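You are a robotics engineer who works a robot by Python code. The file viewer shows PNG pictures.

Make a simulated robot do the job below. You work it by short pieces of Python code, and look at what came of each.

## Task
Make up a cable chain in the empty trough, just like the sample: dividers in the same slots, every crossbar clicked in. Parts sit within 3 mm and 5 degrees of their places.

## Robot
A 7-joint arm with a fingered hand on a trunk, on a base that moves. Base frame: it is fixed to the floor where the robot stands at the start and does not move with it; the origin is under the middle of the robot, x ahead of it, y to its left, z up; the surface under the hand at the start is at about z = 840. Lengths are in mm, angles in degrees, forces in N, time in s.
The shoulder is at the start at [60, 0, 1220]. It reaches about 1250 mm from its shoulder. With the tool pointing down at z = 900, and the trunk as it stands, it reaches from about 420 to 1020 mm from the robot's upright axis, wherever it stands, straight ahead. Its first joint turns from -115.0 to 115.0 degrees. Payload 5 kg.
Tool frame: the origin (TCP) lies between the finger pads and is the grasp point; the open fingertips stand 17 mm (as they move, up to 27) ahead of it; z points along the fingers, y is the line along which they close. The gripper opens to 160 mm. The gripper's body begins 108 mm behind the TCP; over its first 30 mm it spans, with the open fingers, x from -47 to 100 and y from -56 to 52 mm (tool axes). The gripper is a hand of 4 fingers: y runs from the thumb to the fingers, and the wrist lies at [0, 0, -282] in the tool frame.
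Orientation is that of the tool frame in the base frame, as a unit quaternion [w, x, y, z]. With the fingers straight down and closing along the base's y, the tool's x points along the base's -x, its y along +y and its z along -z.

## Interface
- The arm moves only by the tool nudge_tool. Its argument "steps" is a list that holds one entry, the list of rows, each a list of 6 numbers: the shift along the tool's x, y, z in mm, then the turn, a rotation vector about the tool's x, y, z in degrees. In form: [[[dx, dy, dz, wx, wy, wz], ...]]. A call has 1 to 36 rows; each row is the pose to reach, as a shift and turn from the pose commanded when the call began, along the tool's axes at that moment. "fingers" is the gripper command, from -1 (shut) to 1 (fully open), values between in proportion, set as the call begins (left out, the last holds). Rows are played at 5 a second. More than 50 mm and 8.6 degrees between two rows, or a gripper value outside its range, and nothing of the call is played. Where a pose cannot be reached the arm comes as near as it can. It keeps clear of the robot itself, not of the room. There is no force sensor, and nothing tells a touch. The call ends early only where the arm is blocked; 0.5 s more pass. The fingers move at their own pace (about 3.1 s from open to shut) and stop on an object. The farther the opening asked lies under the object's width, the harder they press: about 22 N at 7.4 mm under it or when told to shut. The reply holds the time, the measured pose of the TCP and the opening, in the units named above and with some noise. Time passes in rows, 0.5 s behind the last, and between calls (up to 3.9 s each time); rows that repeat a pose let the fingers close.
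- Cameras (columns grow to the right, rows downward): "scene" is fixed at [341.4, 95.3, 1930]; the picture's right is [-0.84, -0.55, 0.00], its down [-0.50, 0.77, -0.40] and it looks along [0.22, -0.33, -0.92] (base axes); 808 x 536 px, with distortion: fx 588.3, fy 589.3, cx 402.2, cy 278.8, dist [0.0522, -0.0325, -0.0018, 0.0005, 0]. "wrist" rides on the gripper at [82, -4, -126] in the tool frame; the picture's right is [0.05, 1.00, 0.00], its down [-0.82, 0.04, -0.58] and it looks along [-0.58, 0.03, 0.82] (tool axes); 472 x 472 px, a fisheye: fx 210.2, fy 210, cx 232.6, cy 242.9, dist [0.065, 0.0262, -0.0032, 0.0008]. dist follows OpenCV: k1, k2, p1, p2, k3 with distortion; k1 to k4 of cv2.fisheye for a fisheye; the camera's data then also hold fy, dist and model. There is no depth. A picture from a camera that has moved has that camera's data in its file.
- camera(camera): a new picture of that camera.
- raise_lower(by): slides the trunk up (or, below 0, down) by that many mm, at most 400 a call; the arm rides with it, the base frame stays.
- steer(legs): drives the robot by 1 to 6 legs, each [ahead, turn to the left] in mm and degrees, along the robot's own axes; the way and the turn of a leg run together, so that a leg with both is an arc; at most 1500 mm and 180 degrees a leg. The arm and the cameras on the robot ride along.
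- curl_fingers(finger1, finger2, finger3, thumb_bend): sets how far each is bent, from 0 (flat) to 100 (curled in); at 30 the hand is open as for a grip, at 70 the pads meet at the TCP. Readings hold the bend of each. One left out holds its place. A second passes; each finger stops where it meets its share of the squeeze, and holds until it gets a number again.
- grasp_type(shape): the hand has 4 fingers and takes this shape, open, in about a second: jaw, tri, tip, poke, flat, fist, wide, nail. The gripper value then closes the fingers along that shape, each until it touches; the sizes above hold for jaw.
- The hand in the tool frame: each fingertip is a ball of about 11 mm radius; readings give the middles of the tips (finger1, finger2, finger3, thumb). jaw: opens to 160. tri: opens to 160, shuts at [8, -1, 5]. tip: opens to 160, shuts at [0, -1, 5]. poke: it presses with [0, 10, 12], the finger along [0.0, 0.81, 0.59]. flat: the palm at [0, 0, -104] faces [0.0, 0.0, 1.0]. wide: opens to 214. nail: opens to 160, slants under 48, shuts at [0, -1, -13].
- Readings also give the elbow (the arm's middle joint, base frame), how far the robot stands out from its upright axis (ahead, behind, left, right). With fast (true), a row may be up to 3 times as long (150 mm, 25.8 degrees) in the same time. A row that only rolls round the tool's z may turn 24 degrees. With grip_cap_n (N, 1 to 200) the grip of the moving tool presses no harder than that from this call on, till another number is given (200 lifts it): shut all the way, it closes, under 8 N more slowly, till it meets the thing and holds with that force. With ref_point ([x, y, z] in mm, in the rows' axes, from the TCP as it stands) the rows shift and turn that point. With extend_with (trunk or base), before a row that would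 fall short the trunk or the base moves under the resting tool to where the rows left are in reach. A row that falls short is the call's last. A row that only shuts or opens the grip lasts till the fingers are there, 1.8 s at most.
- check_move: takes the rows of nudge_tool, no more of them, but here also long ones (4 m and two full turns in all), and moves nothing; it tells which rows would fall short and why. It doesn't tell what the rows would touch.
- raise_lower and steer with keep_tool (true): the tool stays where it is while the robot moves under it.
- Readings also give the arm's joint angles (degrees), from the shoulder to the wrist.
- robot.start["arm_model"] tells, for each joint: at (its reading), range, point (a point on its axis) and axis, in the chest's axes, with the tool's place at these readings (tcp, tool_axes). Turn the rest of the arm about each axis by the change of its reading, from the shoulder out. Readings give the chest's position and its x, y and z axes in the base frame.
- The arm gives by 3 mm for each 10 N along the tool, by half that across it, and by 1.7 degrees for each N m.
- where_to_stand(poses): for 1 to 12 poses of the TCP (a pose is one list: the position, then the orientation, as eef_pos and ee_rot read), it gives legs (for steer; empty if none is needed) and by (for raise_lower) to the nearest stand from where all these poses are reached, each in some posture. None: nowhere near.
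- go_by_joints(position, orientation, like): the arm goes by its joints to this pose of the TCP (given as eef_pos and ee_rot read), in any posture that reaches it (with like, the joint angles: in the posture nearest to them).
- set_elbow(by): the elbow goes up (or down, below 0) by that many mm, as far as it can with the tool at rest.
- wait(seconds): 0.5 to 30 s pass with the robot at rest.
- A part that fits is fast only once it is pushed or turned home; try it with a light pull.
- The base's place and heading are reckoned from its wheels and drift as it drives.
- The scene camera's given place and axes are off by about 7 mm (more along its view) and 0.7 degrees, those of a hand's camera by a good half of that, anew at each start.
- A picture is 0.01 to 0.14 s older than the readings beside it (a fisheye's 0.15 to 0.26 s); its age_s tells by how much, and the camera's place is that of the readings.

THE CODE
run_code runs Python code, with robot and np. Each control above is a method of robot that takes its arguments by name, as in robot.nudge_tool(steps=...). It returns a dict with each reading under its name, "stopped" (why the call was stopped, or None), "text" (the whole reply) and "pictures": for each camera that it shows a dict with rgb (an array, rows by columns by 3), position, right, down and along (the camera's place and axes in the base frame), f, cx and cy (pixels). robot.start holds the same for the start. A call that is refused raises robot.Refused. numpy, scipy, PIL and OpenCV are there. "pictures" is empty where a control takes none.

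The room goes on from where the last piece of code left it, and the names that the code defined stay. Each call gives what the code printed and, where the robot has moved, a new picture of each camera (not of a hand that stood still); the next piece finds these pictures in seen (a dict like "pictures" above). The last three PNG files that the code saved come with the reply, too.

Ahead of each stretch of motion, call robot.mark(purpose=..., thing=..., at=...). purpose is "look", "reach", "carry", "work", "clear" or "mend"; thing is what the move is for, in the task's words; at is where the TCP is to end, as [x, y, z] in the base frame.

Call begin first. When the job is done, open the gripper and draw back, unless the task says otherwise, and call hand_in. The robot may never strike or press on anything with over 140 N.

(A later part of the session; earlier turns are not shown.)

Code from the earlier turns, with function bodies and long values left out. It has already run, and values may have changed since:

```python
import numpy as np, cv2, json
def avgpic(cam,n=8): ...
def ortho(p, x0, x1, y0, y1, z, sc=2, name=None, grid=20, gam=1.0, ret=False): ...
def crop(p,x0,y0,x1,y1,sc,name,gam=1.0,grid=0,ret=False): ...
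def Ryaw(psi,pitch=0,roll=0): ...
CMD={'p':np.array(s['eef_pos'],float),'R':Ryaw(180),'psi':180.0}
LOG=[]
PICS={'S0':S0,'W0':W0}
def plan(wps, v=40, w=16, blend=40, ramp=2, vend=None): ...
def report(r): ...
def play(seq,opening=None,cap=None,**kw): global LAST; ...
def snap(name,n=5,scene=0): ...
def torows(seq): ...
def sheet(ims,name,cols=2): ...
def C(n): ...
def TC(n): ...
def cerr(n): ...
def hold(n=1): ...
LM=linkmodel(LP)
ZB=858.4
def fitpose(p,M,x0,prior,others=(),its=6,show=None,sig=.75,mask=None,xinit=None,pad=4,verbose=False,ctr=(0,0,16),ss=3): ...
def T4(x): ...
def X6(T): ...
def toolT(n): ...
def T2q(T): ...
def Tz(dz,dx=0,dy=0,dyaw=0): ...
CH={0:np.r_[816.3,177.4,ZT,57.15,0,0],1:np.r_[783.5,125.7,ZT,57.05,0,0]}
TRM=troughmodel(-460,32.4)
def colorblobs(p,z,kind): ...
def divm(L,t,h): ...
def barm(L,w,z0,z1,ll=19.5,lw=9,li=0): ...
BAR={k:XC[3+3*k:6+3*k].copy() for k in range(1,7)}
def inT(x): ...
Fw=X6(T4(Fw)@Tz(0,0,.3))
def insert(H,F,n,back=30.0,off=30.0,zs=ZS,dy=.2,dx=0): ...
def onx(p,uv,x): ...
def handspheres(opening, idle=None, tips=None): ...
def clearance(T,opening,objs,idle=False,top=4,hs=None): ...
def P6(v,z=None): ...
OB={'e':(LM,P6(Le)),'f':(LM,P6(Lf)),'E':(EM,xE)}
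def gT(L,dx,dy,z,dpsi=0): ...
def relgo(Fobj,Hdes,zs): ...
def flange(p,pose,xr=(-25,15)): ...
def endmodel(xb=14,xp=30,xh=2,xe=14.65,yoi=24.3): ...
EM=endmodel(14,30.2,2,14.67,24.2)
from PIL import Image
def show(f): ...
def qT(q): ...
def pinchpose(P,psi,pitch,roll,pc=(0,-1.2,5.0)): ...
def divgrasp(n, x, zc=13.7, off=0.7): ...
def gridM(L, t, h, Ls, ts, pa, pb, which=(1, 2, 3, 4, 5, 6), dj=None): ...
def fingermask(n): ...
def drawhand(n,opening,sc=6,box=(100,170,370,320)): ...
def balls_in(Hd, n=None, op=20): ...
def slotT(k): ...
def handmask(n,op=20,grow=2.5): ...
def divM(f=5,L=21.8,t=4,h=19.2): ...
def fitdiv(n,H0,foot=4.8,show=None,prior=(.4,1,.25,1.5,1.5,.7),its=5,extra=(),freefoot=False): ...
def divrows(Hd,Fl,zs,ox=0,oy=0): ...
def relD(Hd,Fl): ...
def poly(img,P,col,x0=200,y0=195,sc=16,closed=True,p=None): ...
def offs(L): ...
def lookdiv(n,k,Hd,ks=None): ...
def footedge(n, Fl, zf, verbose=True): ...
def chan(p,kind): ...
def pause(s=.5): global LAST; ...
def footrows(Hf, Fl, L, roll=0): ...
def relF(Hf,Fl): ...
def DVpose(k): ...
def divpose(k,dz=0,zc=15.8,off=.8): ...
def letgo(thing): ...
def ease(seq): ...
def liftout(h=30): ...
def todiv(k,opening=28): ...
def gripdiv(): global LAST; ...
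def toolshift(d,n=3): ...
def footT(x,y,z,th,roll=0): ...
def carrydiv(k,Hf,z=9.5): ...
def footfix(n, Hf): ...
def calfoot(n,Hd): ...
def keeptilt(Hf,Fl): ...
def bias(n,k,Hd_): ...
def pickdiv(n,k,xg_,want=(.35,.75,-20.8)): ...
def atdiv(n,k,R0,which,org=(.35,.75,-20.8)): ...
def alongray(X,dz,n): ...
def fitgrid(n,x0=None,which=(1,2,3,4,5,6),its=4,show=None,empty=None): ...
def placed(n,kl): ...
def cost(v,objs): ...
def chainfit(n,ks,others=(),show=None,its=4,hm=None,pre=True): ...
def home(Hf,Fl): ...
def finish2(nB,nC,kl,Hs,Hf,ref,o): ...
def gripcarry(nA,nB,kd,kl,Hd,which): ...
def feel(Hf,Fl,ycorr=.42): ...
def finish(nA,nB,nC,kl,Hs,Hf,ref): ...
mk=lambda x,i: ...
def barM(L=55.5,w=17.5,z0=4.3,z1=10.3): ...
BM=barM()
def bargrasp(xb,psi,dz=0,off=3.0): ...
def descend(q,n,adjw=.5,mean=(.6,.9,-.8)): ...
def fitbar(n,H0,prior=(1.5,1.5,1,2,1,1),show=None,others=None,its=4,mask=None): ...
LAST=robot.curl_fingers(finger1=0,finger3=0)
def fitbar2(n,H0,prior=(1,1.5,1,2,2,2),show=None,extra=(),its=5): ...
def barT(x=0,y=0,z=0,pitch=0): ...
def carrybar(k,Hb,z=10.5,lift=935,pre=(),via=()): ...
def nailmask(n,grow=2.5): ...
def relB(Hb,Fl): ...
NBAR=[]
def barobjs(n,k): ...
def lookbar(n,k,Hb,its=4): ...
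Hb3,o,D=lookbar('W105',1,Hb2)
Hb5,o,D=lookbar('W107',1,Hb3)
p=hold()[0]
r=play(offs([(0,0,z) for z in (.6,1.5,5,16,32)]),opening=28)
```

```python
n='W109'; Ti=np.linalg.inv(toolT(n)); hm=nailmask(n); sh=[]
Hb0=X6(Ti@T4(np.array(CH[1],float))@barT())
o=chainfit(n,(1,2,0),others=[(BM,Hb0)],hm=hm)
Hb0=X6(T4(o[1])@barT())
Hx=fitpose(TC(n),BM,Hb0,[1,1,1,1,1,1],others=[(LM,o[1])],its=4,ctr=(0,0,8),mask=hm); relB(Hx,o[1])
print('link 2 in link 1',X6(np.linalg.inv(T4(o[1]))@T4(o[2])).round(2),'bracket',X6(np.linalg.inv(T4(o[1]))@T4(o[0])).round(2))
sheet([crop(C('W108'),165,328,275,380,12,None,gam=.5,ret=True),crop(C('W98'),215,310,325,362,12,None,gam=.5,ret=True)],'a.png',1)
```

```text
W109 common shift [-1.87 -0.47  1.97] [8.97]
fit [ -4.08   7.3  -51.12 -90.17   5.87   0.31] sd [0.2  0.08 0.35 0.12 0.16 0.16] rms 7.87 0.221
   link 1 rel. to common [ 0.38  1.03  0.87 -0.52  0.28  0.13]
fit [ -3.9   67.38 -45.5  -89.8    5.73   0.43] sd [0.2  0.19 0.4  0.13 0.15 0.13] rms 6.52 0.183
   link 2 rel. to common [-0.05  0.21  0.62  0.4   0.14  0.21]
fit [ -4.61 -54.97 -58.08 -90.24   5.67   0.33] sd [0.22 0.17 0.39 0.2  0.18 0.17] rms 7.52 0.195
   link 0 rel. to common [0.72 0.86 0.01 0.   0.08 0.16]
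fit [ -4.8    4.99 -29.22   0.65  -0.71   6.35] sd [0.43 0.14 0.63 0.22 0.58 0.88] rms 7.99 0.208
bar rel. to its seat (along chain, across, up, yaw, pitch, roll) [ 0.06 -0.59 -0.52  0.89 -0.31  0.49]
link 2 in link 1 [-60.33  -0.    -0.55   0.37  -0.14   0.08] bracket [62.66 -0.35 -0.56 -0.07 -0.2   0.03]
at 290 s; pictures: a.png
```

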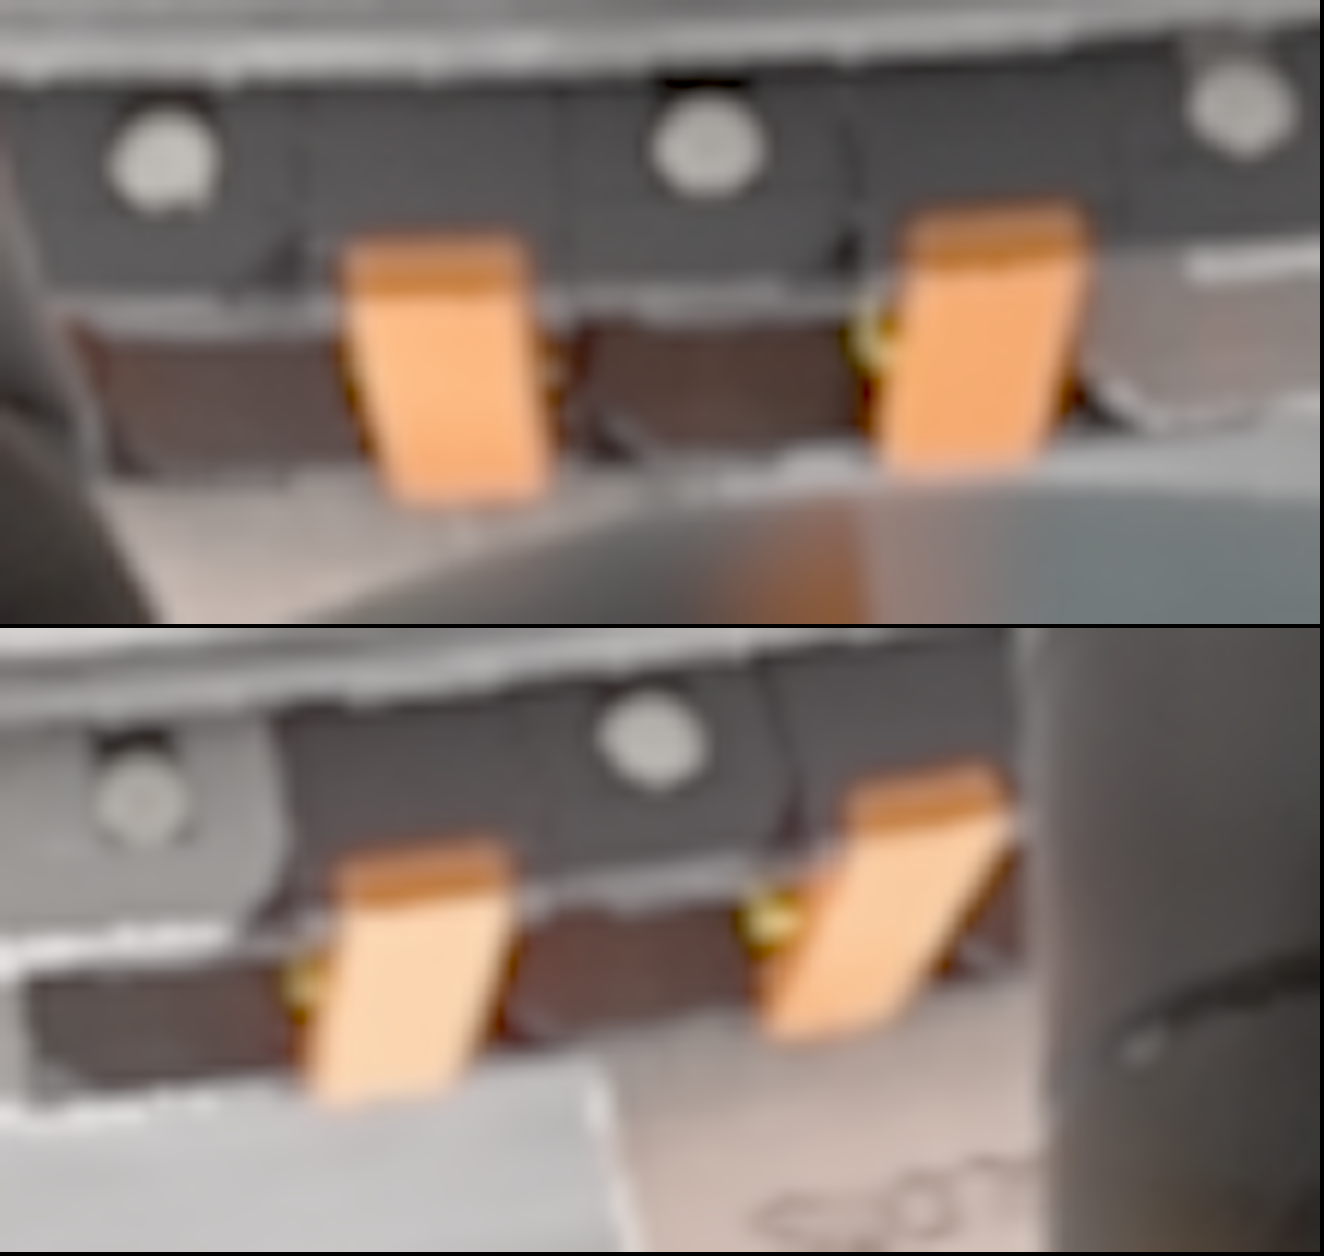

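```python
s=avgpic('scene',10); PICS['S109']=s
a=ortho(C('S109'),380,680,-830,-560,ZB+8,sc=3.3,grid=20,ret=True)
b=ortho(C('W100'),380,680,-830,-560,ZB+8,sc=3.3,grid=20,ret=True)
Image.fromarray(a).save('a.png'); Image.fromarray(b).save('b.png')
for k in range(1,7): print('blk',k,OB['blk%d'%k][1].round(1),OB['blk%d'%k][0][0]['V'].max(0))
print([ (m['V'].min(0).round(0).tolist(),m['V'].max(0).round(0).tolist()) for m in EM][:8]); print([ (m['V'].min(0).round(0).tolist(),m['V'].max(0).round(0).tolist()) for m in TRM], Fw)
```

```text
blk 1 [ 538.4 -557.4  858.4   60.8    0.     0. ] [ 6.5 11.   8.5]
blk 2 [ 508.6 -611.   858.4   60.8    0.     0. ] [ 6.5 11.   8.5]
blk 3 [ 478.7 -665.   858.4   60.8    0.     0. ] [ 6.5 11.   8.5]
blk 4 [ 626.5 -607.   858.4   60.8    0.     0. ] [ 6.5 11.   8.5]
blk 5 [ 596.9 -660.6  858.4   60.8    0.     0. ] [ 6.5 11.   8.5]
blk 6 [ 564.7 -713.2  858.4   60.8    0.     0. ] [ 6.5 11.   8.5]
[([-14.0, -28.0, 0.0], [14.0, -20.0, 33.0]), ([14.0, -28.0, 0.0], [24.0, -24.0, 33.0]), ([24.0, -28.0, 22.0], [36.0, -24.0, 33.0]), ([36.0, -28.0, 0.0], [45.0, -24.0, 33.0]), ([-1.0, -13.0, 0.0], [5.0, -7.0, 5.0]), ([-14.0, 20.0, 0.0], [14.0, 28.0, 33.0]), ([14.0, 24.0, 0.0], [24.0, 28.0, 33.0]), ([24.0, 24.0, 22.0], [36.0, 28.0, 33.0])]
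[([-460.0, -44.0, -12.0], [-420.0, -33.0, 0.0]), ([-460.0, 33.0, -12.0], [-420.0, 44.0, 0.0]), ([-460.0, 29.0, -12.0], [-420.0, 33.0, 8.0]), ([-460.0, -33.0, -12.0], [-420.0, -29.0, 8.0]), ([-420.0, -44.0, -12.0], [-380.0, -33.0, 0.0]), ([-420.0, 33.0, -12.0], [-380.0, 44.0, 0.0]), ([-420.0, 29.0, -12.0], [-380.0, 33.0, 8.0]), ([-420.0, -33.0, -12.0], [-380.0, -29.0, 8.0]), ([-380.0, -44.0, -12.0], [-340.0, -33.0, 0.0]), ([-380.0, 33.0, -12.0], [-340.0, 44.0, 0.0]), ([-380.0, 29.0, -12.0], [-340.0, 33.0, 8.0]), ([-380.0, -33.0, -12.0], [-340.0, -29.0, 8.0]), ([-340.0, -44.0, -12.0], [-300.0, -33.0, 0.0]), ([-340.0, 33.0, -12.0], [-300.0, 44.0, 0.0]), ([-340.0, 29.0, -12.0], [-300.0, 33.0, 8.0]), ([-340.0, -33.0, -12.0], [-300.0, -29.0, 8.0]), ([-300.0, -44.0, -12.0], [-260.0, -33.0, 0.0]), ([-300.0, 33.0, -12.0], [-260.0, 44.0, 0.0]), ([-300.0, 29.0, -12.0], [-260.0, 33.0, 8.0]), ([-300.0, -33.0, -12.0], [-260.0, -29.0, 8.0]), ([-260.0, -44.0, -12.0], [-220.0, -33.0, 0.0]), ([-260.0, 33.0, -12.0], [-220.0, 44.0, 0.0]), ([-260.0, 29.0, -12.0], [-220.0, 33.0, 8.0]), ([-260.0, -33.0, -12.0], [-220.0, -29.0, 8.0]), ([-220.0, -44.0, -12.0], [-180.0, -33.0, 0.0]), ([-220.0, 33.0, -12.0], [-180.0, 44.0, 0.0]), ([-220.0, 29.0, -12.0], [-180.0, 33.0, 8.0]), ([-220.0, -33.0, -12.0], [-180.0, -29.0, 8.0]), ([-180.0, -44.0, -12.0], [-140.0, -33.0, 0.0]), ([-180.0, 33.0, -12.0], [-140.0, 44.0, 0.0]), ([-180.0, 29.0, -12.0], [-140.0, 33.0, 8.0]), ([-180.0, -33.0, -12.0], [-140.0, -29.0, 8.0]), ([-140.0, -44.0, -12.0], [-100.0, -33.0, 0.0]), ([-140.0, 33.0, -12.0], [-100.0, 44.0, 0.0]), ([-140.0, 29.0, -12.0], [-100.0, 33.0, 8.0]), ([-140.0, -33.0, -12.0], [-100.0, -29.0, 8.0]), ([-100.0, -44.0, -12.0], [-60.0, -33.0, 0.0]), ([-100.0, 33.0, -12.0], [-60.0, 44.0, 0.0]), ([-100.0, 29.0,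 -12.0], [-60.0, 33.0, 8.0]), ([-100.0, -33.0, -12.0], [-60.0, -29.0, 8.0]), ([-60.0, -44.0, -12.0], [-20.0, -33.0, 0.0]), ([-60.0, 33.0, -12.0], [-20.0, 44.0, 0.0]), ([-60.0, 29.0, -12.0], [-20.0, 33.0, 8.0]), ([-60.0, -33.0, -12.0], [-20.0, -29.0, 8.0]), ([-20.0, -44.0, -12.0], [20.0, -33.0, 0.0]), ([-20.0, 33.0, -12.0], [20.0, 44.0, 0.0]), ([-20.0, 29.0, -12.0], [20.0, 33.0, 8.0]), ([-20.0, -33.0, -12.0], [20.0, -29.0, 8.0]), ([20.0, -44.0, -12.0], [32.0, -33.0, 0.0]), ([20.0, 33.0, -12.0], [32.0, 44.0, 0.0]), ([20.0, 29.0, -12.0], [32.0, 33.0, 8.0]), ([20.0, -33.0, -12.0], [32.0, -29.0, 8.0])] [816.04868439 177.76383059 850.9         56.9          0.           0.        ]
at 290 s; pictures: a.png, b.png
```

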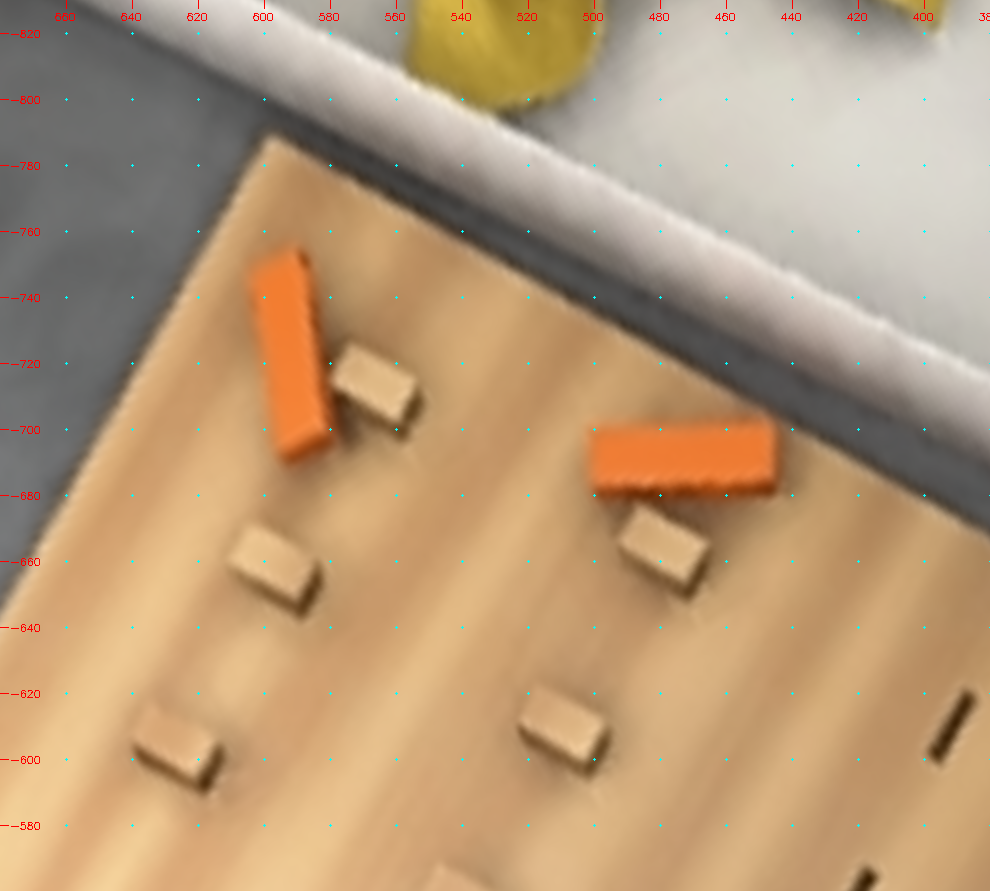

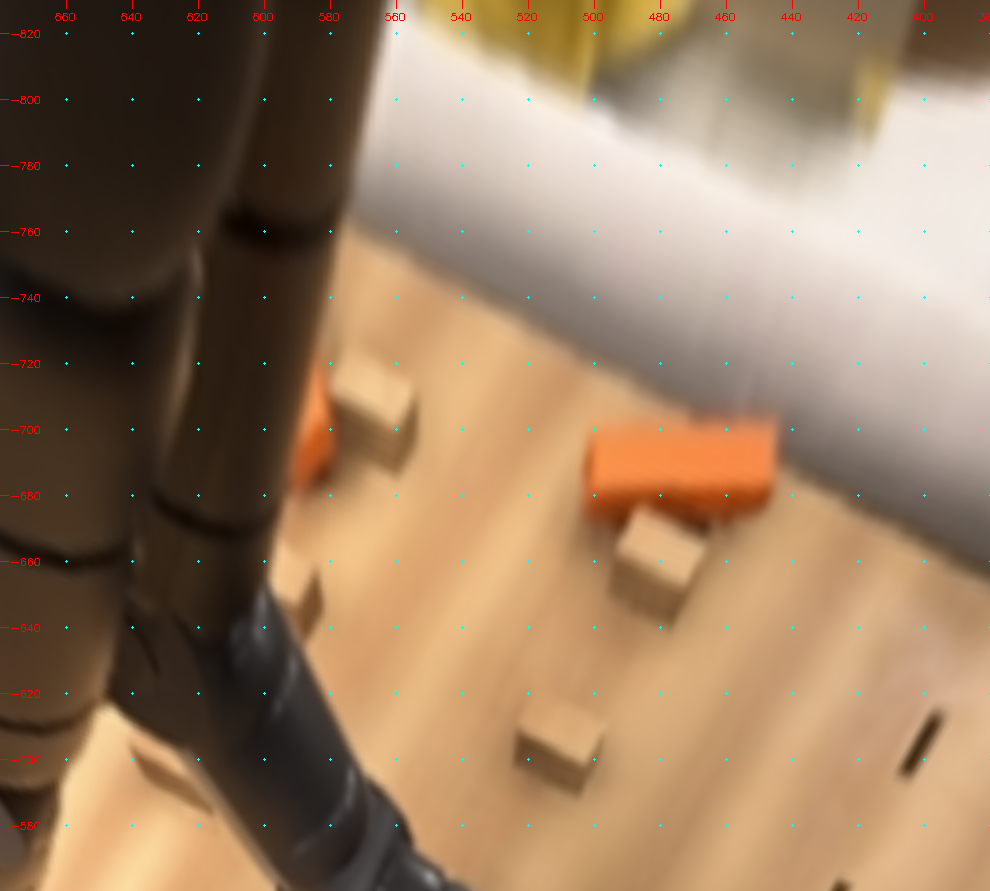

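```python
PICS['S110']=avgpic('scene',10); p=C('S110')
crop(p,0,0,808,536,1.6,'a.png')
ortho(p,300,700,-820,-150,ZB+5,sc=2,name='b.png',grid=20,gam=.8)
```

```text
at 290 s; pictures: a.png, b.png
```

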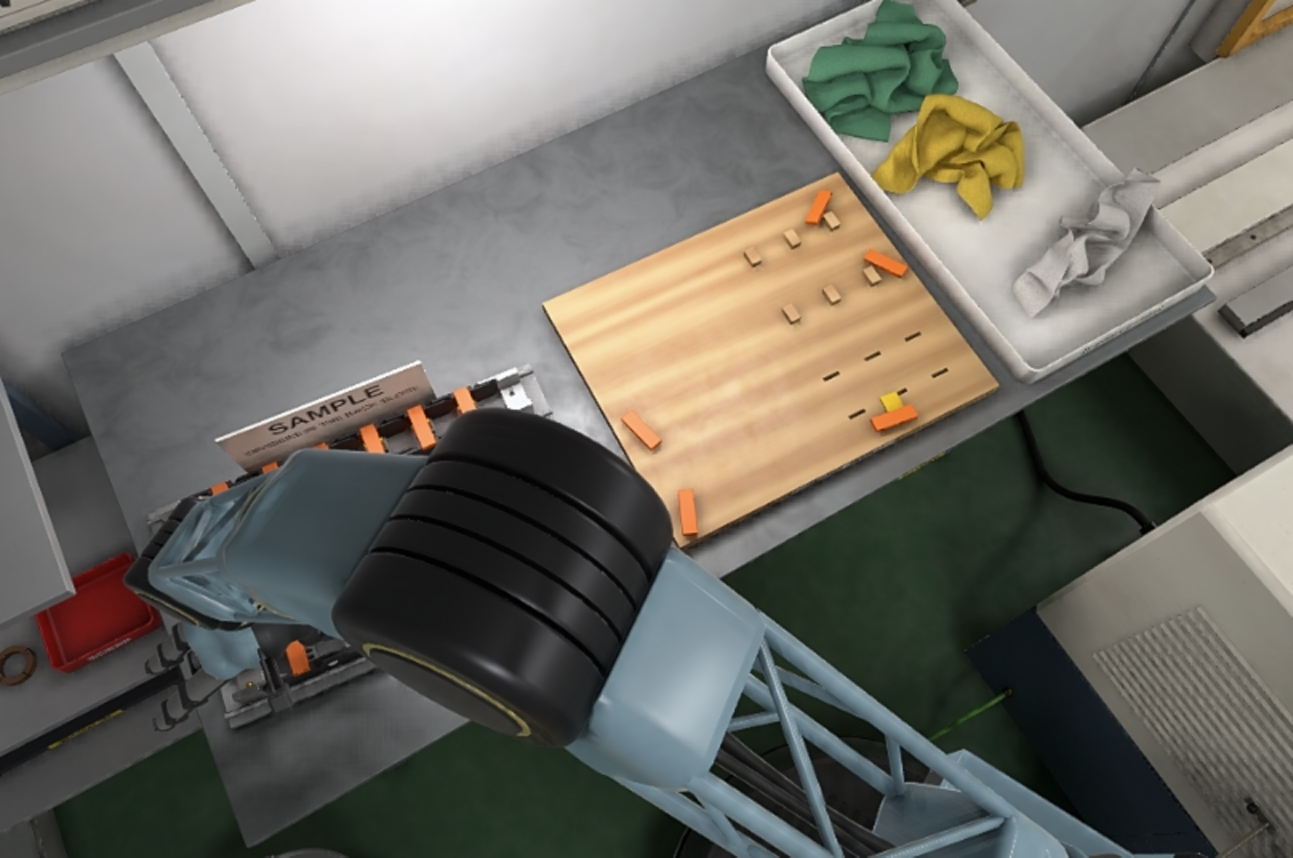

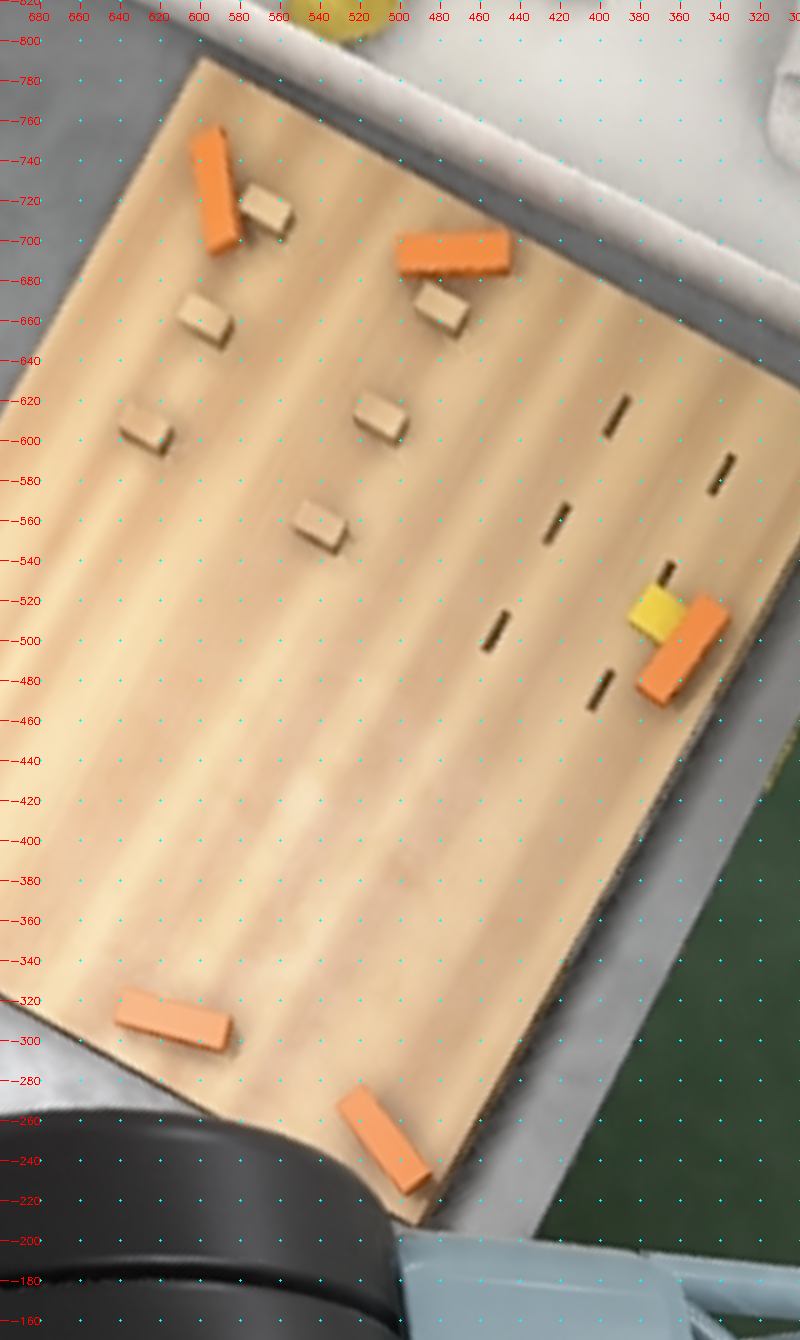

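```python
def chk(wps):
    r=robot.check_move(steps=[torows([np.r_[np.array(q,float),np.zeros(6-len(q))] for q in wps])]); print(r['text'][:600]); return r
q1=bargrasp(BAR[1],BAR[1][2]-180,0); q2=bargrasp(BAR[2],BAR[2][2]-180,0); print(q1,q2)
p=hold()[0]
def line(a,b,n): return [a+(b-a)*t for t in np.linspace(0,1,n+1)[1:]]
up=np.array([0,0,47,0,0,0])
chk(line(p,q1+up,8)+[q1]); chk(line(p,q2+up,8)+[q2])
for q,r in LOG[-16:]: print(np.round(q,1),r['time'],r['opening'],r['fingertips'],r['bend'] if 'bend' in r else None)
print([k for k in PICS if k[0]=='W'][-12:]); print([ (m['V'].min(0).round(1),m['V'].max(0).round(1)) for m in TRM])
```

```text
[ 615.34265118 -311.21138754  858.82622762  -15.09233487    0.           -4.5       ] [ 508.51928156 -252.70012749  858.82622762  -52.28329387    0.           -4.5       ]
every row is in reach
fingertips at the last pose, as now bent (base frame): [[613.0, -436.0, 883.0], [610.0, -333.0, 872.0], [556.0, -417.0, 879.0], [623.0, -283.0, 870.0]]
every row is in reach
fingertips at the last pose, as now bent (base frame): [[431.0, -350.0, 883.0], [490.0, -266.0, 872.0], [397.0, -300.0, 878.0], [531.0, -234.0, 870.0]]
[ 337.6 -588.4  879.   150.9   -4.    -4.5] 255.0 26.0 [[29.9, 124.0, -14.5], [0.1, 24.0, 6.9], [-30.3, 123.9, -15.1], [-0.1, -26.9, 4.1]] [2.0, 63.0, 2.0, 63.0]
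[ 337.6 -588.4  879.   150.9   -4.    -4.5] 256.1 17.2 [[29.6, 117.1, -8.0], [-0.4, 17.8, 7.0], [-30.3, 114.9, -7.8], [0.1, -22.0, 4.6]] [9.0, 66.0, 10.0, 65.0]
[ 622.3 -131.7  887.7  147.2   -4.8   -8.8] 261.6 129.4 [[29.8, 126.3, -16.5], [0.0, 4.8, 1.8], [-30.0, 125.7, -16.2], [0.5, -13.6, 1.5]] [0.0, 73.0, 0.0, 67.0]
[ 622.3 -131.7  913.7  147.2   -4.8   -8.8] 262.5 129.4 [[29.8, 126.3, -16.5], [0.0, 4.8, 1.8], [-30.0, 125.7, -16.2], [0.5, -13.6, 1.5]] [0.0, 73.0, 0.0, 67.0]
[ 400.  -520.   990.   150.9    0.     0. ] 265.9 33.7 [[30.1, 124.7, -15.0], [-0.1, 27.5, 6.0], [-30.0, 124.8, -15.8], [0.5, -30.1, 4.4]] [1.0, 61.0, 2.0, 61.0]
[ 518.3 -493.6  905.    67.7    0.     0. ] 270.4 29.6 [[30.1, 124.7, -15.0], [-0.2, 25.1, -11.5], [-30.0, 124.8, -15.8], [0.4, -26.6, -14.0]] [1.0, 68.0, 2.0, 53.0]
[ 521.  -490.5  859.7   67.6    0.    -4.5] 272.3 29.6 [[30.1, 124.7, -15.0], [-0.2, 25.1, -11.5], [-30.0, 124.8, -15.8], [0.4, -26.6, -14.0]] [1.0, 68.0, 2.0, 53.0]
[ 521.  -490.5  858.8   67.6    0.    -4.5] 274.4 11.8 [[30.0, 106.5, -0.6], [-0.3, 14.7, -12.3], [-30.2, 104.1, 0.4], [-0.5, -20.6, -13.3]] [18.0, 73.0, 19.0, 56.0]
[ 521.  -490.5  890.8   67.6    0.    -4.5] 276.8 121.6 [[30.0, 111.9, -3.6], [-0.3, 14.7, -12.3], [-31.3, 114.9, -6.9], [-0.5, -20.6, -13.3]] [11.0, 73.0, 9.0, 56.0]
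[780.5 128.5 884.9 147.5   0.   -5.5] 281.9 121.6 [[30.0, 111.9, -3.6], [0.4, 14.7, -11.4], [-31.3, 114.9, -6.9], [-0.5, -20.6, -13.3]] [11.0, 73.0, 9.0, 56.0]
[780.3 128.5 871.6 147.2   0.   -5.5] 283.6 121.6 [[30.0, 111.9, -3.6], [0.4, 14.7, -11.4], [-31.3, 114.9, -6.9], [-0.5, -20.6, -13.3]] [11.0, 73.0, 9.0, 56.0]
[780.1 128.7 866.6 147.2   0.   -5.5] 284.7 123.7 [[30.0, 113.9, -5.7], [-0.2, 15.0, -12.9], [-30.6, 116.9, -7.8], [0.1, -21.2, -15.3]] [10.0, 73.0, 8.0, 56.0]
[780.1 128.7 876.9 147.2   0.   -5.5] 286.0 128.9 [[29.7, 119.2, -8.4], [0.0, 15.1, -11.7], [-30.4, 116.1, -8.3], [0.1, -22.3, -13.4]] [6.0, 73.0, 8.0, 56.0]
[780.1 128.7 880.9 147.2   0.   -5.5] 286.9 129.9 [[30.1, 119.8, -10.3], [0.0, 15.1, -11.7], [-30.4, 116.1, -8.3], [0.1, -22.3, -13.4]] [6.0, 73.0, 8.0, 56.0]
[780.1 128.7 873.4 147.2   0.   -5.5] 287.8 129.6 [[30.1, 119.8, -10.3], [0.2, 13.9, -12.2], [-30.4, 116.1, -8.3], [-0.1, -21.3, -13.7]] [6.0, 73.0, 8.0, 56.0]
[780.1 128.7 905.4 147.2   0.   -5.5] 290.3 28.9 [[30.1, 123.8, -15.5], [-0.5, 25.7, -11.9], [-29.9, 119.8, -10.8], [-0.2, -27.0, -14.5]] [2.0, 68.0, 4.0, 53.0]
['W98', 'W99', 'W100', 'W101', 'W102', 'W103', 'W104', 'W105', 'W106', 'W107', 'W108', 'W109']
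[(array([-460.,  -44.,  -12.]), array([-420. ,  -33.3,    0. ])), (array([-460. ,   33.3,  -12. ]), array([-420.,   44.,    0.])), (array([-460. ,   29.3,  -12. ]), array([-420. ,   33.3,    8. ])), (array([-460. ,  -33.3,  -12. ]), array([-420. ,  -29.3,    8. ])), (array([-420.,  -44.,  -12.]), array([-380. ,  -33.3,    0. ])), (array([-420. ,   33.3,  -12. ]), array([-380.,   44.,    0.])), (array([-420. ,   29.3,  -12. ]), array([-380. ,   33.3,    8. ])), (array([-420. ,  -33.3,  -12. ]), array([-380. ,  -29.3,    8. ])), (array([-380.,  -44.,  -12.]), array([-340. ,  -33.3,    0. ])), (array([-380. ,   33.3,  -12. ]), array([-340.,   44.,    0.])), (array([-380. ,   29.3,  -12. ]), array([-340. ,   33.3,    8. ])), (array([-380. ,  -33.3,  -12. ]), array([-340. ,  -29.3,    8. ])), (array([-340.,  -44.,  -12.]), array([-300. ,  -33.3,    0. ])), (array([-340. ,   33.3,  -12. ]), array([-300.,   44.,    0.])), (array([-340. ,   29.3,  -12. ]), array([-300. ,   33.3,    8. ])), (array([-340. ,  -33.3,  -12. ]), array([-300. ,  -29.3,    8. ])), (array([-300.,  -44.,  -12.]), array([-260. ,  -33.3,    0. ])), (array([-300. ,   33.3,  -12. ]), array([-260.,   44.,    0.])), (array([-300. ,   29.3,  -12. ]), array([-260. ,   33.3,    8. ])), (array([-300. ,  -33.3,  -12. ]), array([-260. ,  -29.3,    8. ])), (array([-260.,  -44.,  -12.]), array([-220. ,  -33.3,    0. ])), (array([-260. ,   33.3,  -12. ]), array([-220.,   44.,    0.])), (array([-260. ,   29.3,  -12. ]), array([-220. ,   33.3,    8. ])), (array([-260. ,  -33.3,  -12. ]), array([-220. ,  -29.3,    8. ])), (array([-220.,  -44.,  -12.]), array([-180. ,  -33.3,    0. ])), (array([-220. ,   33.3,  -12. ]), array([-180.,   44.,    0.])), (array([-220. ,   29.3,  -12. ]), array([-180. ,   33.3,    8. ])), (array([-220.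 ,  -33.3,  -12. ]), array([-180. ,  -29.3,    8. ])), (array([-180.,  -44.,  -12.]), array([-140. ,  -33.3,    0. ])), (array([-180. ,   33.3,  -12. ]), array([-140.,   44.,    0.])), (array([-180. ,   29.3,  -12. ]), array([-140. ,   33.3,    8. ])), (array([-180. ,  -33.3,  -12. ]), array([-140. ,  -29.3,    8. ])), (array([-140.,  -44.,  -12.]), array([-100. ,  -33.3,    0. ])), (array([-140. ,   33.3,  -12. ]), array([-100.,   44.,    0.])), (array([-140. ,   29.3,  -12. ]), array([-100. ,   33.3,    8. ])), (array([-140. ,  -33.3,  -12. ]), array([-100. ,  -29.3,    8. ])), (array([-100.,  -44.,  -12.]), array([-60. , -33.3,   0. ])), (array([-100. ,   33.3,  -12. ]), array([-60.,  44.,   0.])), (array([-100. ,   29.3,  -12. ]), array([-60. ,  33.3,   8. ])), (array([-100. ,  -33.3,  -12. ]), array([-60. , -29.3,   8. ])), (array([-60., -44., -12.]), array([-20. , -33.3,   0. ])), (array([-60. ,  33.3, -12. ]), array([-20.,  44.,   0.])), (array([-60. ,  29.3, -12. ]), array([-20. ,  33.3,   8. ])), (array([-60. , -33.3, -12. ]), array([-20. , -29.3,   8. ])), (array([-20., -44., -12.]), array([ 20. , -33.3,   0. ])), (array([-20. ,  33.3, -12. ]), array([20., 44.,  0.])), (array([-20. ,  29.3, -12. ]), array([20. , 33.3,  8. ])), (array([-20. , -33.3, -12. ]), array([ 20. , -29.3,   8. ])), (array([ 20., -44., -12.]), array([ 32.4, -33.3,   0. ])), (array([ 20. ,  33.3, -12. ]), array([32.4, 44. ,  0. ])), (array([ 20. ,  29.3, -12. ]), array([32.4, 33.3,  8. ])), (array([ 20. , -33.3, -12. ]), array([ 32.4, -29.3,   8. ]))]
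at 290 s; pictures: scene, wrist
```

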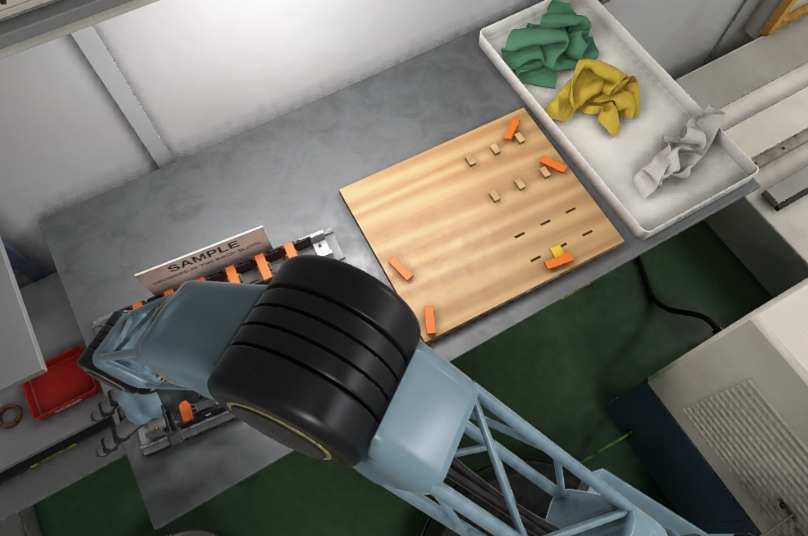

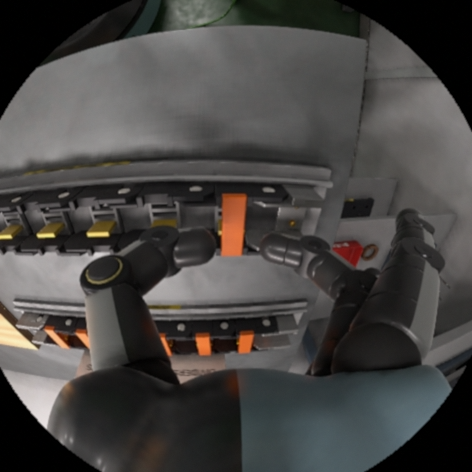

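```python
def tobar(k,psi,n,lift=935,via=(),z=905):
    q=bargrasp(BAR[k],psi,0); robot.mark(purpose='reach',thing='crossbar',at=[round(float(v),1) for v in q[:3]])
    h=q.copy(); h[2]=z; h[:3]-=np.array([.5,1.2,0]); p=hold()[0]; a=p+(h-p)*.12; a[2]=lift; b=h+(p-h)*.06; b[2]=lift-5
    play(ease(plan([a]+list(via)+[b,h],blend=[40]+[80]*len(via)+[30],ramp=3)))
    snap(n,8); cerr(n); sh=[]
    x=fitpose(C(n),BM,np.array([BAR[k][0],BAR[k][1],ZB,BAR[k][2],0,0]),[3,3,.01,4,.01,.01],its=7,show=sh,mask=nailmask(n),ctr=(0,0,7))
    sheet(sh,'a.png',1); return x
xb=tobar(1,BAR[1][2]-180,'W110')
```

```text
t 296.1 pos [615.7, -309.9, 904.4] cmd [ 614.8 -312.4  905. ] psi -15.1 err [ 0.9  2.5 -0.6] roterr [0.11 0.   0.08] open 28.9 stopped None
   tips [[30.1, 123.8, -15.5], [-0.5, 25.7, -11.9], [-29.8, 119.1, -9.8], [-0.2, -27.0, -14.5]] J [-0.6, 48.6, -36.8, 108.3, 40.8, 35.7, 44.8] chestz 1218.9
W110 est-cmd [ 0.87  0.98 -0.57] cam [ 0.9 -0.5 -0.5] read [ 0.9  2.5 -0.6] rot(world) [ 0.12 -0.   -0.07]
fit [ 612.26 -309.3   858.4   165.1     0.     -0.  ] sd [0.09 0.12 0.01 0.3  0.01 0.01] rms 4.08 0.095
at 296 s; pictures: scene, wrist, a.png
```

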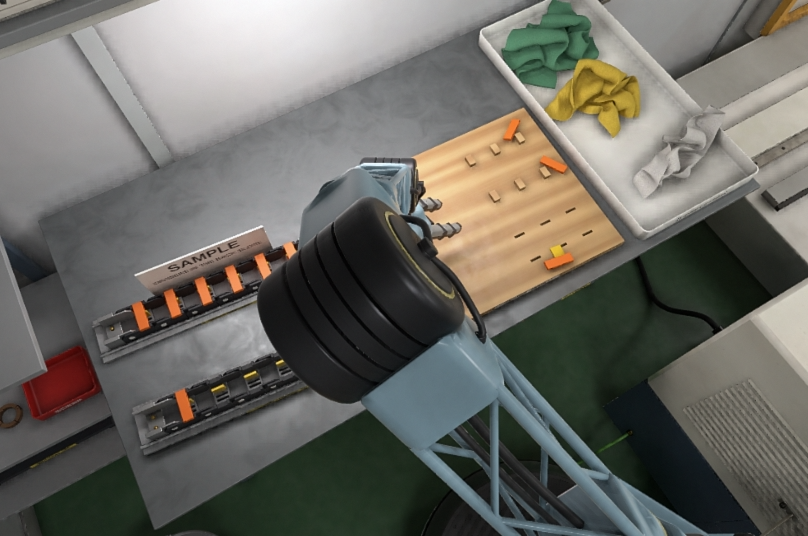

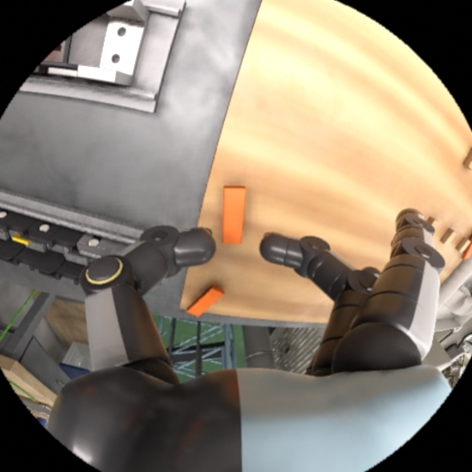

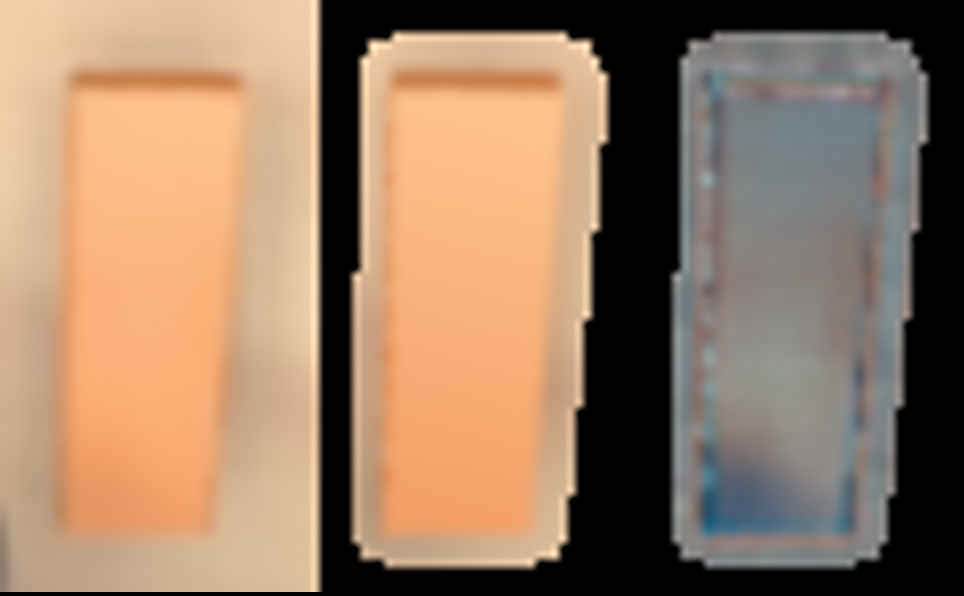

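```python
def bardown(xb,psi,n0,n1,off=3.0,dz=-.6):
    q=bargrasp(xb,psi,dz,off); q[:3]+=1.0*Ryaw(psi)[:,1]
    descend(q,n0); snap(n1,8); cerr(n1); sh=[]
    H0=X6(np.linalg.inv(toolT(n1))@T4(xb)); H0[3]=(H0[3]+90)%180-90
    if abs(X6(np.linalg.inv(toolT(n1))@T4(xb))[3])>90: H0=X6(np.linalg.inv(toolT(n1))@T4(xb)@Tz(0,0,0,180))
    print('expected',H0.round(2)); H=fitbar2(n1,H0,show=sh,prior=(1.5,1.5,.7,2,.3,.3)); sheet(sh,'a.png',1); return H
H=bardown(xb,xb[3]-180,'W110','W111')
```

```text
t 297.9 pos [614.9, -311.1, 857.8] cmd [ 614.1 -312.3  858.9] psi -14.9 err [ 0.8  1.2 -1.1] roterr [ 0.22 -0.03  0.27] open 29.4 stopped None
   tips [[30.1, 123.8, -15.5], [-0.5, 25.7, -11.9], [-29.8, 119.1, -9.8], [-0.2, -27.0, -14.5]] J [2.0, 52.0, -33.2, 107.8, 43.3, 32.0, 42.9] chestz 1219.0
W111 est-cmd [ 0.45  0.97 -0.79] cam [ 0.1  0.8 -0.5] read [ 0.8  1.2 -1.1] rot(world) [ 0.23 -0.01 -0.33]
expected [-2.72  1.32  0.37  0.32 -0.07  4.27]
W111 bar [-3.05  1.36 -0.63  0.01 -0.05  4.47] [0.22 0.08 0.32 0.17 0.23 0.28] balls [-25.7  11.9  27.   14.5] [3.35]
at 298 s; pictures: scene, wrist, a.png
```

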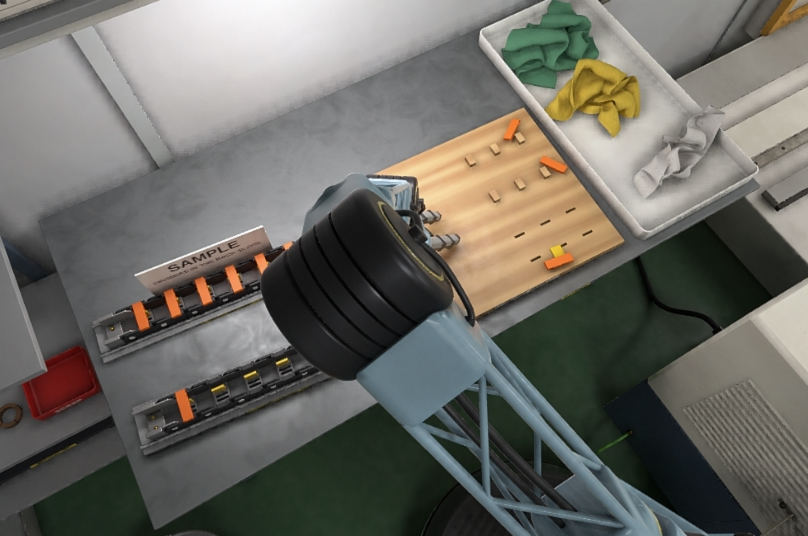

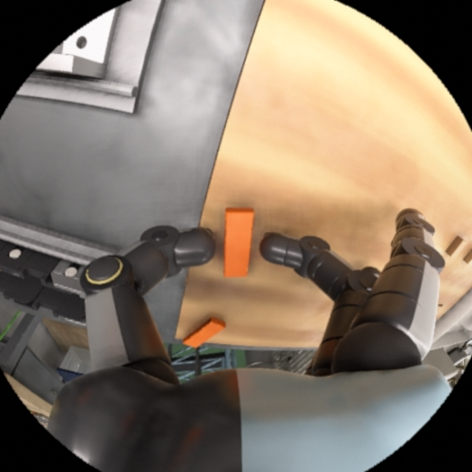

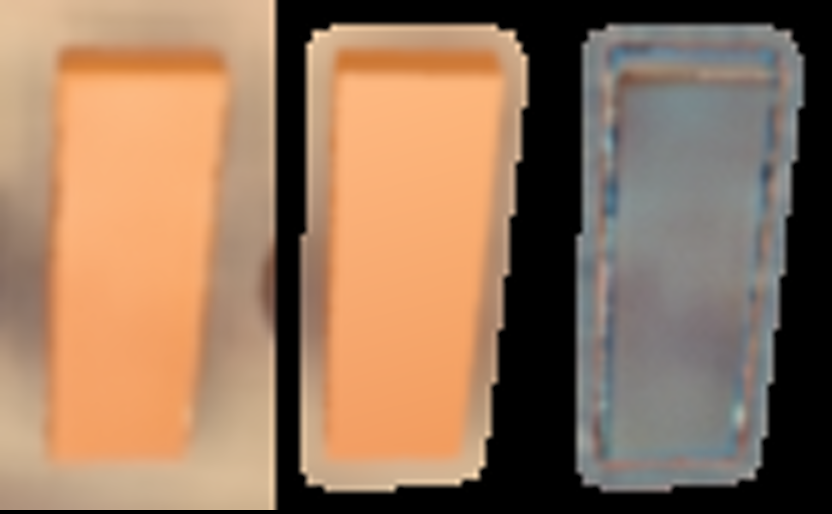

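```python
def bargrip(n,H0,dz=-.7,rows=4,lift=(8,16,24)):
    global LAST
    play(offs([(0,0,dz)]*rows),opening=0,cap=7); print(LAST['bend'])
    LAST=robot.curl_fingers(finger1=0,finger3=0); report(LAST); print(LAST['bend'])
    snap(n,8); sh=[]; H=fitbar2(n,H0,show=sh,prior=(1.5,2,1,2,2,2)); sheet(sh,'a.png',1); return H
Hb=bargrip('W112',np.array([-3.2,3.2,0,0,-.1,5.5]))
```

```text
t 300.0 pos [615.6, -311.0, 858.2] cmd [ 614.1 -312.3  858.2] psi -14.9 err [ 1.5  1.3 -0. ] roterr [-0.22  0.14  0.29] open 12.1 stopped None
   tips [[29.4, 103.9, 0.3], [1.1, 14.9, -11.7], [-30.1, 107.6, -1.0], [0.2, -21.5, -13.7]] J [1.6, 52.1, -33.5, 107.8, 43.2, 31.8, 43.2] chestz 1219.0
[19.0, 73.0, 15.0, 56.0]
t 300.9 pos [614.1, -311.3, 858.3] cmd [ 614.1 -312.3  858.2] psi -14.9 err [0.  1.  0.1] roterr [-0.01  0.01  0.16] open 123.6 stopped None
   tips [[29.6, 114.1, -5.6], [1.1, 14.9, -11.7], [-30.1, 107.6, -1.0], [0.2, -21.5, -13.7]] J [1.9, 52.1, -33.3, 107.8, 43.3, 32.0, 43.0] chestz 1218.9
[10.0, 73.0, 15.0, 56.0]
W112 bar [-2.91  3.43  0.08  0.34 -0.09  6.75] [0.2  0.13 0.25 0.16 0.36 0.79] balls [-14.8  12.2  19.5  15.4] [6.12]
at 301 s; pictures: scene, wrist, a.png
```

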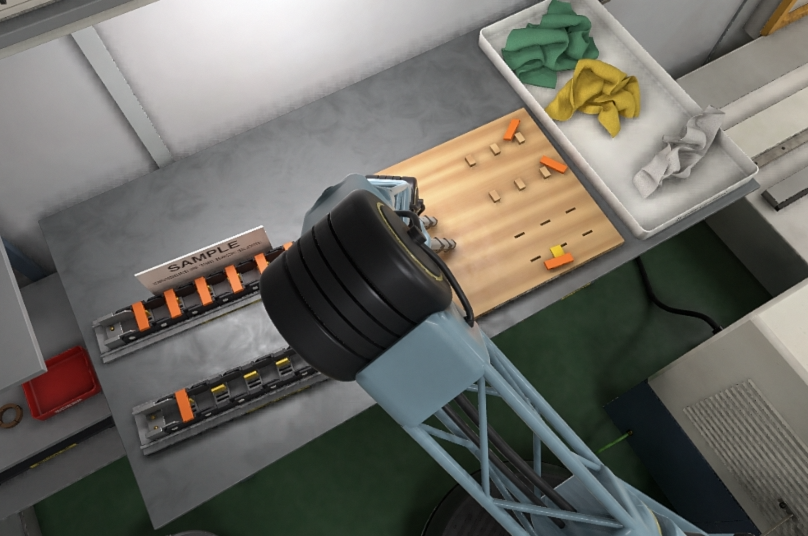

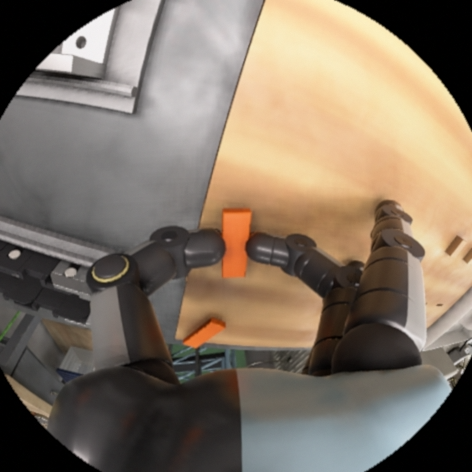

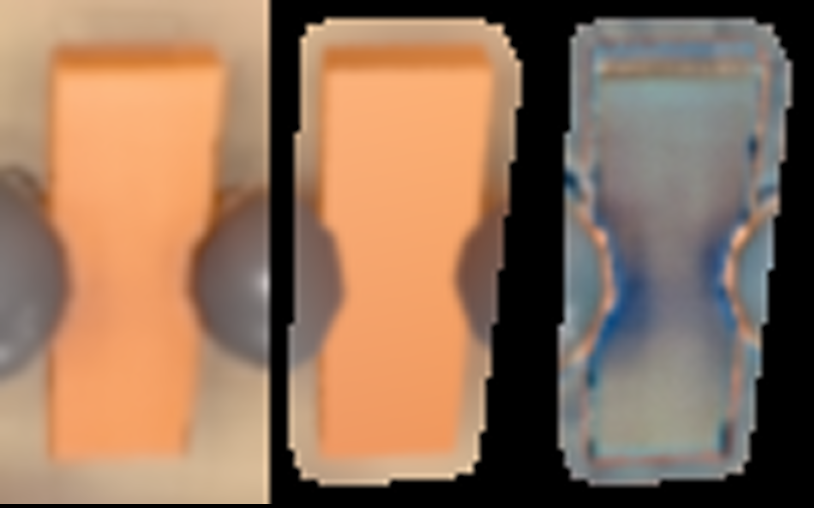

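```python
def carrybar(k,Hb,z=13,lift=935,pre=(),via=(),cap=None):
    q=T2q(T4(np.array(CH[k],float))@barT(z=z)@np.linalg.inv(T4(Hb))); q[3]+=360*np.round((147-q[3])/360)
    s=q.copy(); s[2]-=z; robot.mark(purpose='carry',thing='crossbar',at=[round(float(v),1) for v in s[:3]])
    q[:3]-=np.array([.5,2.0,-.6]); q[4]=0
    p=hold()[0]; P=[p+np.array([0,0,z_,0,0,0]) for z_ in pre]; a=p.copy(); a[2]=lift; b=q.copy(); b[2]=lift
    a[3]+=np.clip((q[3]-p[3])*.08,-10,10)
    z0=CMD['p'][2]; CMD['p']=CMD['p']+[0,0,pre[-1] if pre else 0]
    try: seq=plan([a]+list(via)+[b,q],blend=[22]+[80]*len(via)+[24],ramp=3)
    finally: CMD['p'][2]=z0
    return play(P+ease(seq),cap=cap)
def idleup():
    global LAST
    LAST=robot.curl_fingers(finger1=0,finger3=0); report(LAST); print(LAST['bend'])
Hb=np.array([-2.9,3.5,0,.3,-.2,6.2])
carrybar(2,Hb,pre=(3,9,17),cap=9); print(LAST['bend']); idleup()
snap('W113',8); cerr('W113'); sh=[]; Hb=fitbar2('W113',Hb,show=sh); sheet(sh,'a.png',1)
```

```text
t 307.4 pos [748.9, 78.8, 885.8] cmd [748.3  77.7 887.4] psi 146.9 err [ 0.6  1.1 -1.6] roterr [-0.37  0.03  0.17] open 132.7 stopped None
   tips [[30.5, 123.3, -14.3], [1.1, 14.9, -11.7], [-30.4, 104.3, 1.2], [0.2, -21.5, -13.7]] J [1.0, 46.7, 7.3, 101.4, -0.2, 28.1, -52.6] chestz 1219.3
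[1.0, 73.0, 17.0, 56.0]
t 308.3 pos [748.8, 78.7, 886.1] cmd [748.3  77.7 887.4] psi 146.9 err [ 0.5  1.  -1.3] roterr [-0.4  -0.08  0.28] open 132.7 stopped None
   tips [[30.5, 123.3, -14.3], [1.1, 14.9, -11.7], [-30.4, 104.3, 1.2], [0.2, -21.5, -13.7]] J [1.0, 46.6, 7.3, 101.4, -0.2, 28.1, -52.6] chestz 1219.3
[1.0, 73.0, 18.0, 56.0]
W113 est-cmd [ 1.46  1.65 -1.38] cam [ 2.4  2.3 -1.4] read [ 0.5  1.  -1.3] rot(world) [ 0.24 -0.34 -0.27]
W113 bar [-2.5   3.65  0.37  0.28 -0.44  5.76] [0.21 0.14 0.26 0.17 0.32 0.82] balls [-14.6  12.8  19.5  14.3] [9.31]
at 308 s; pictures: scene, wrist, a.png
```

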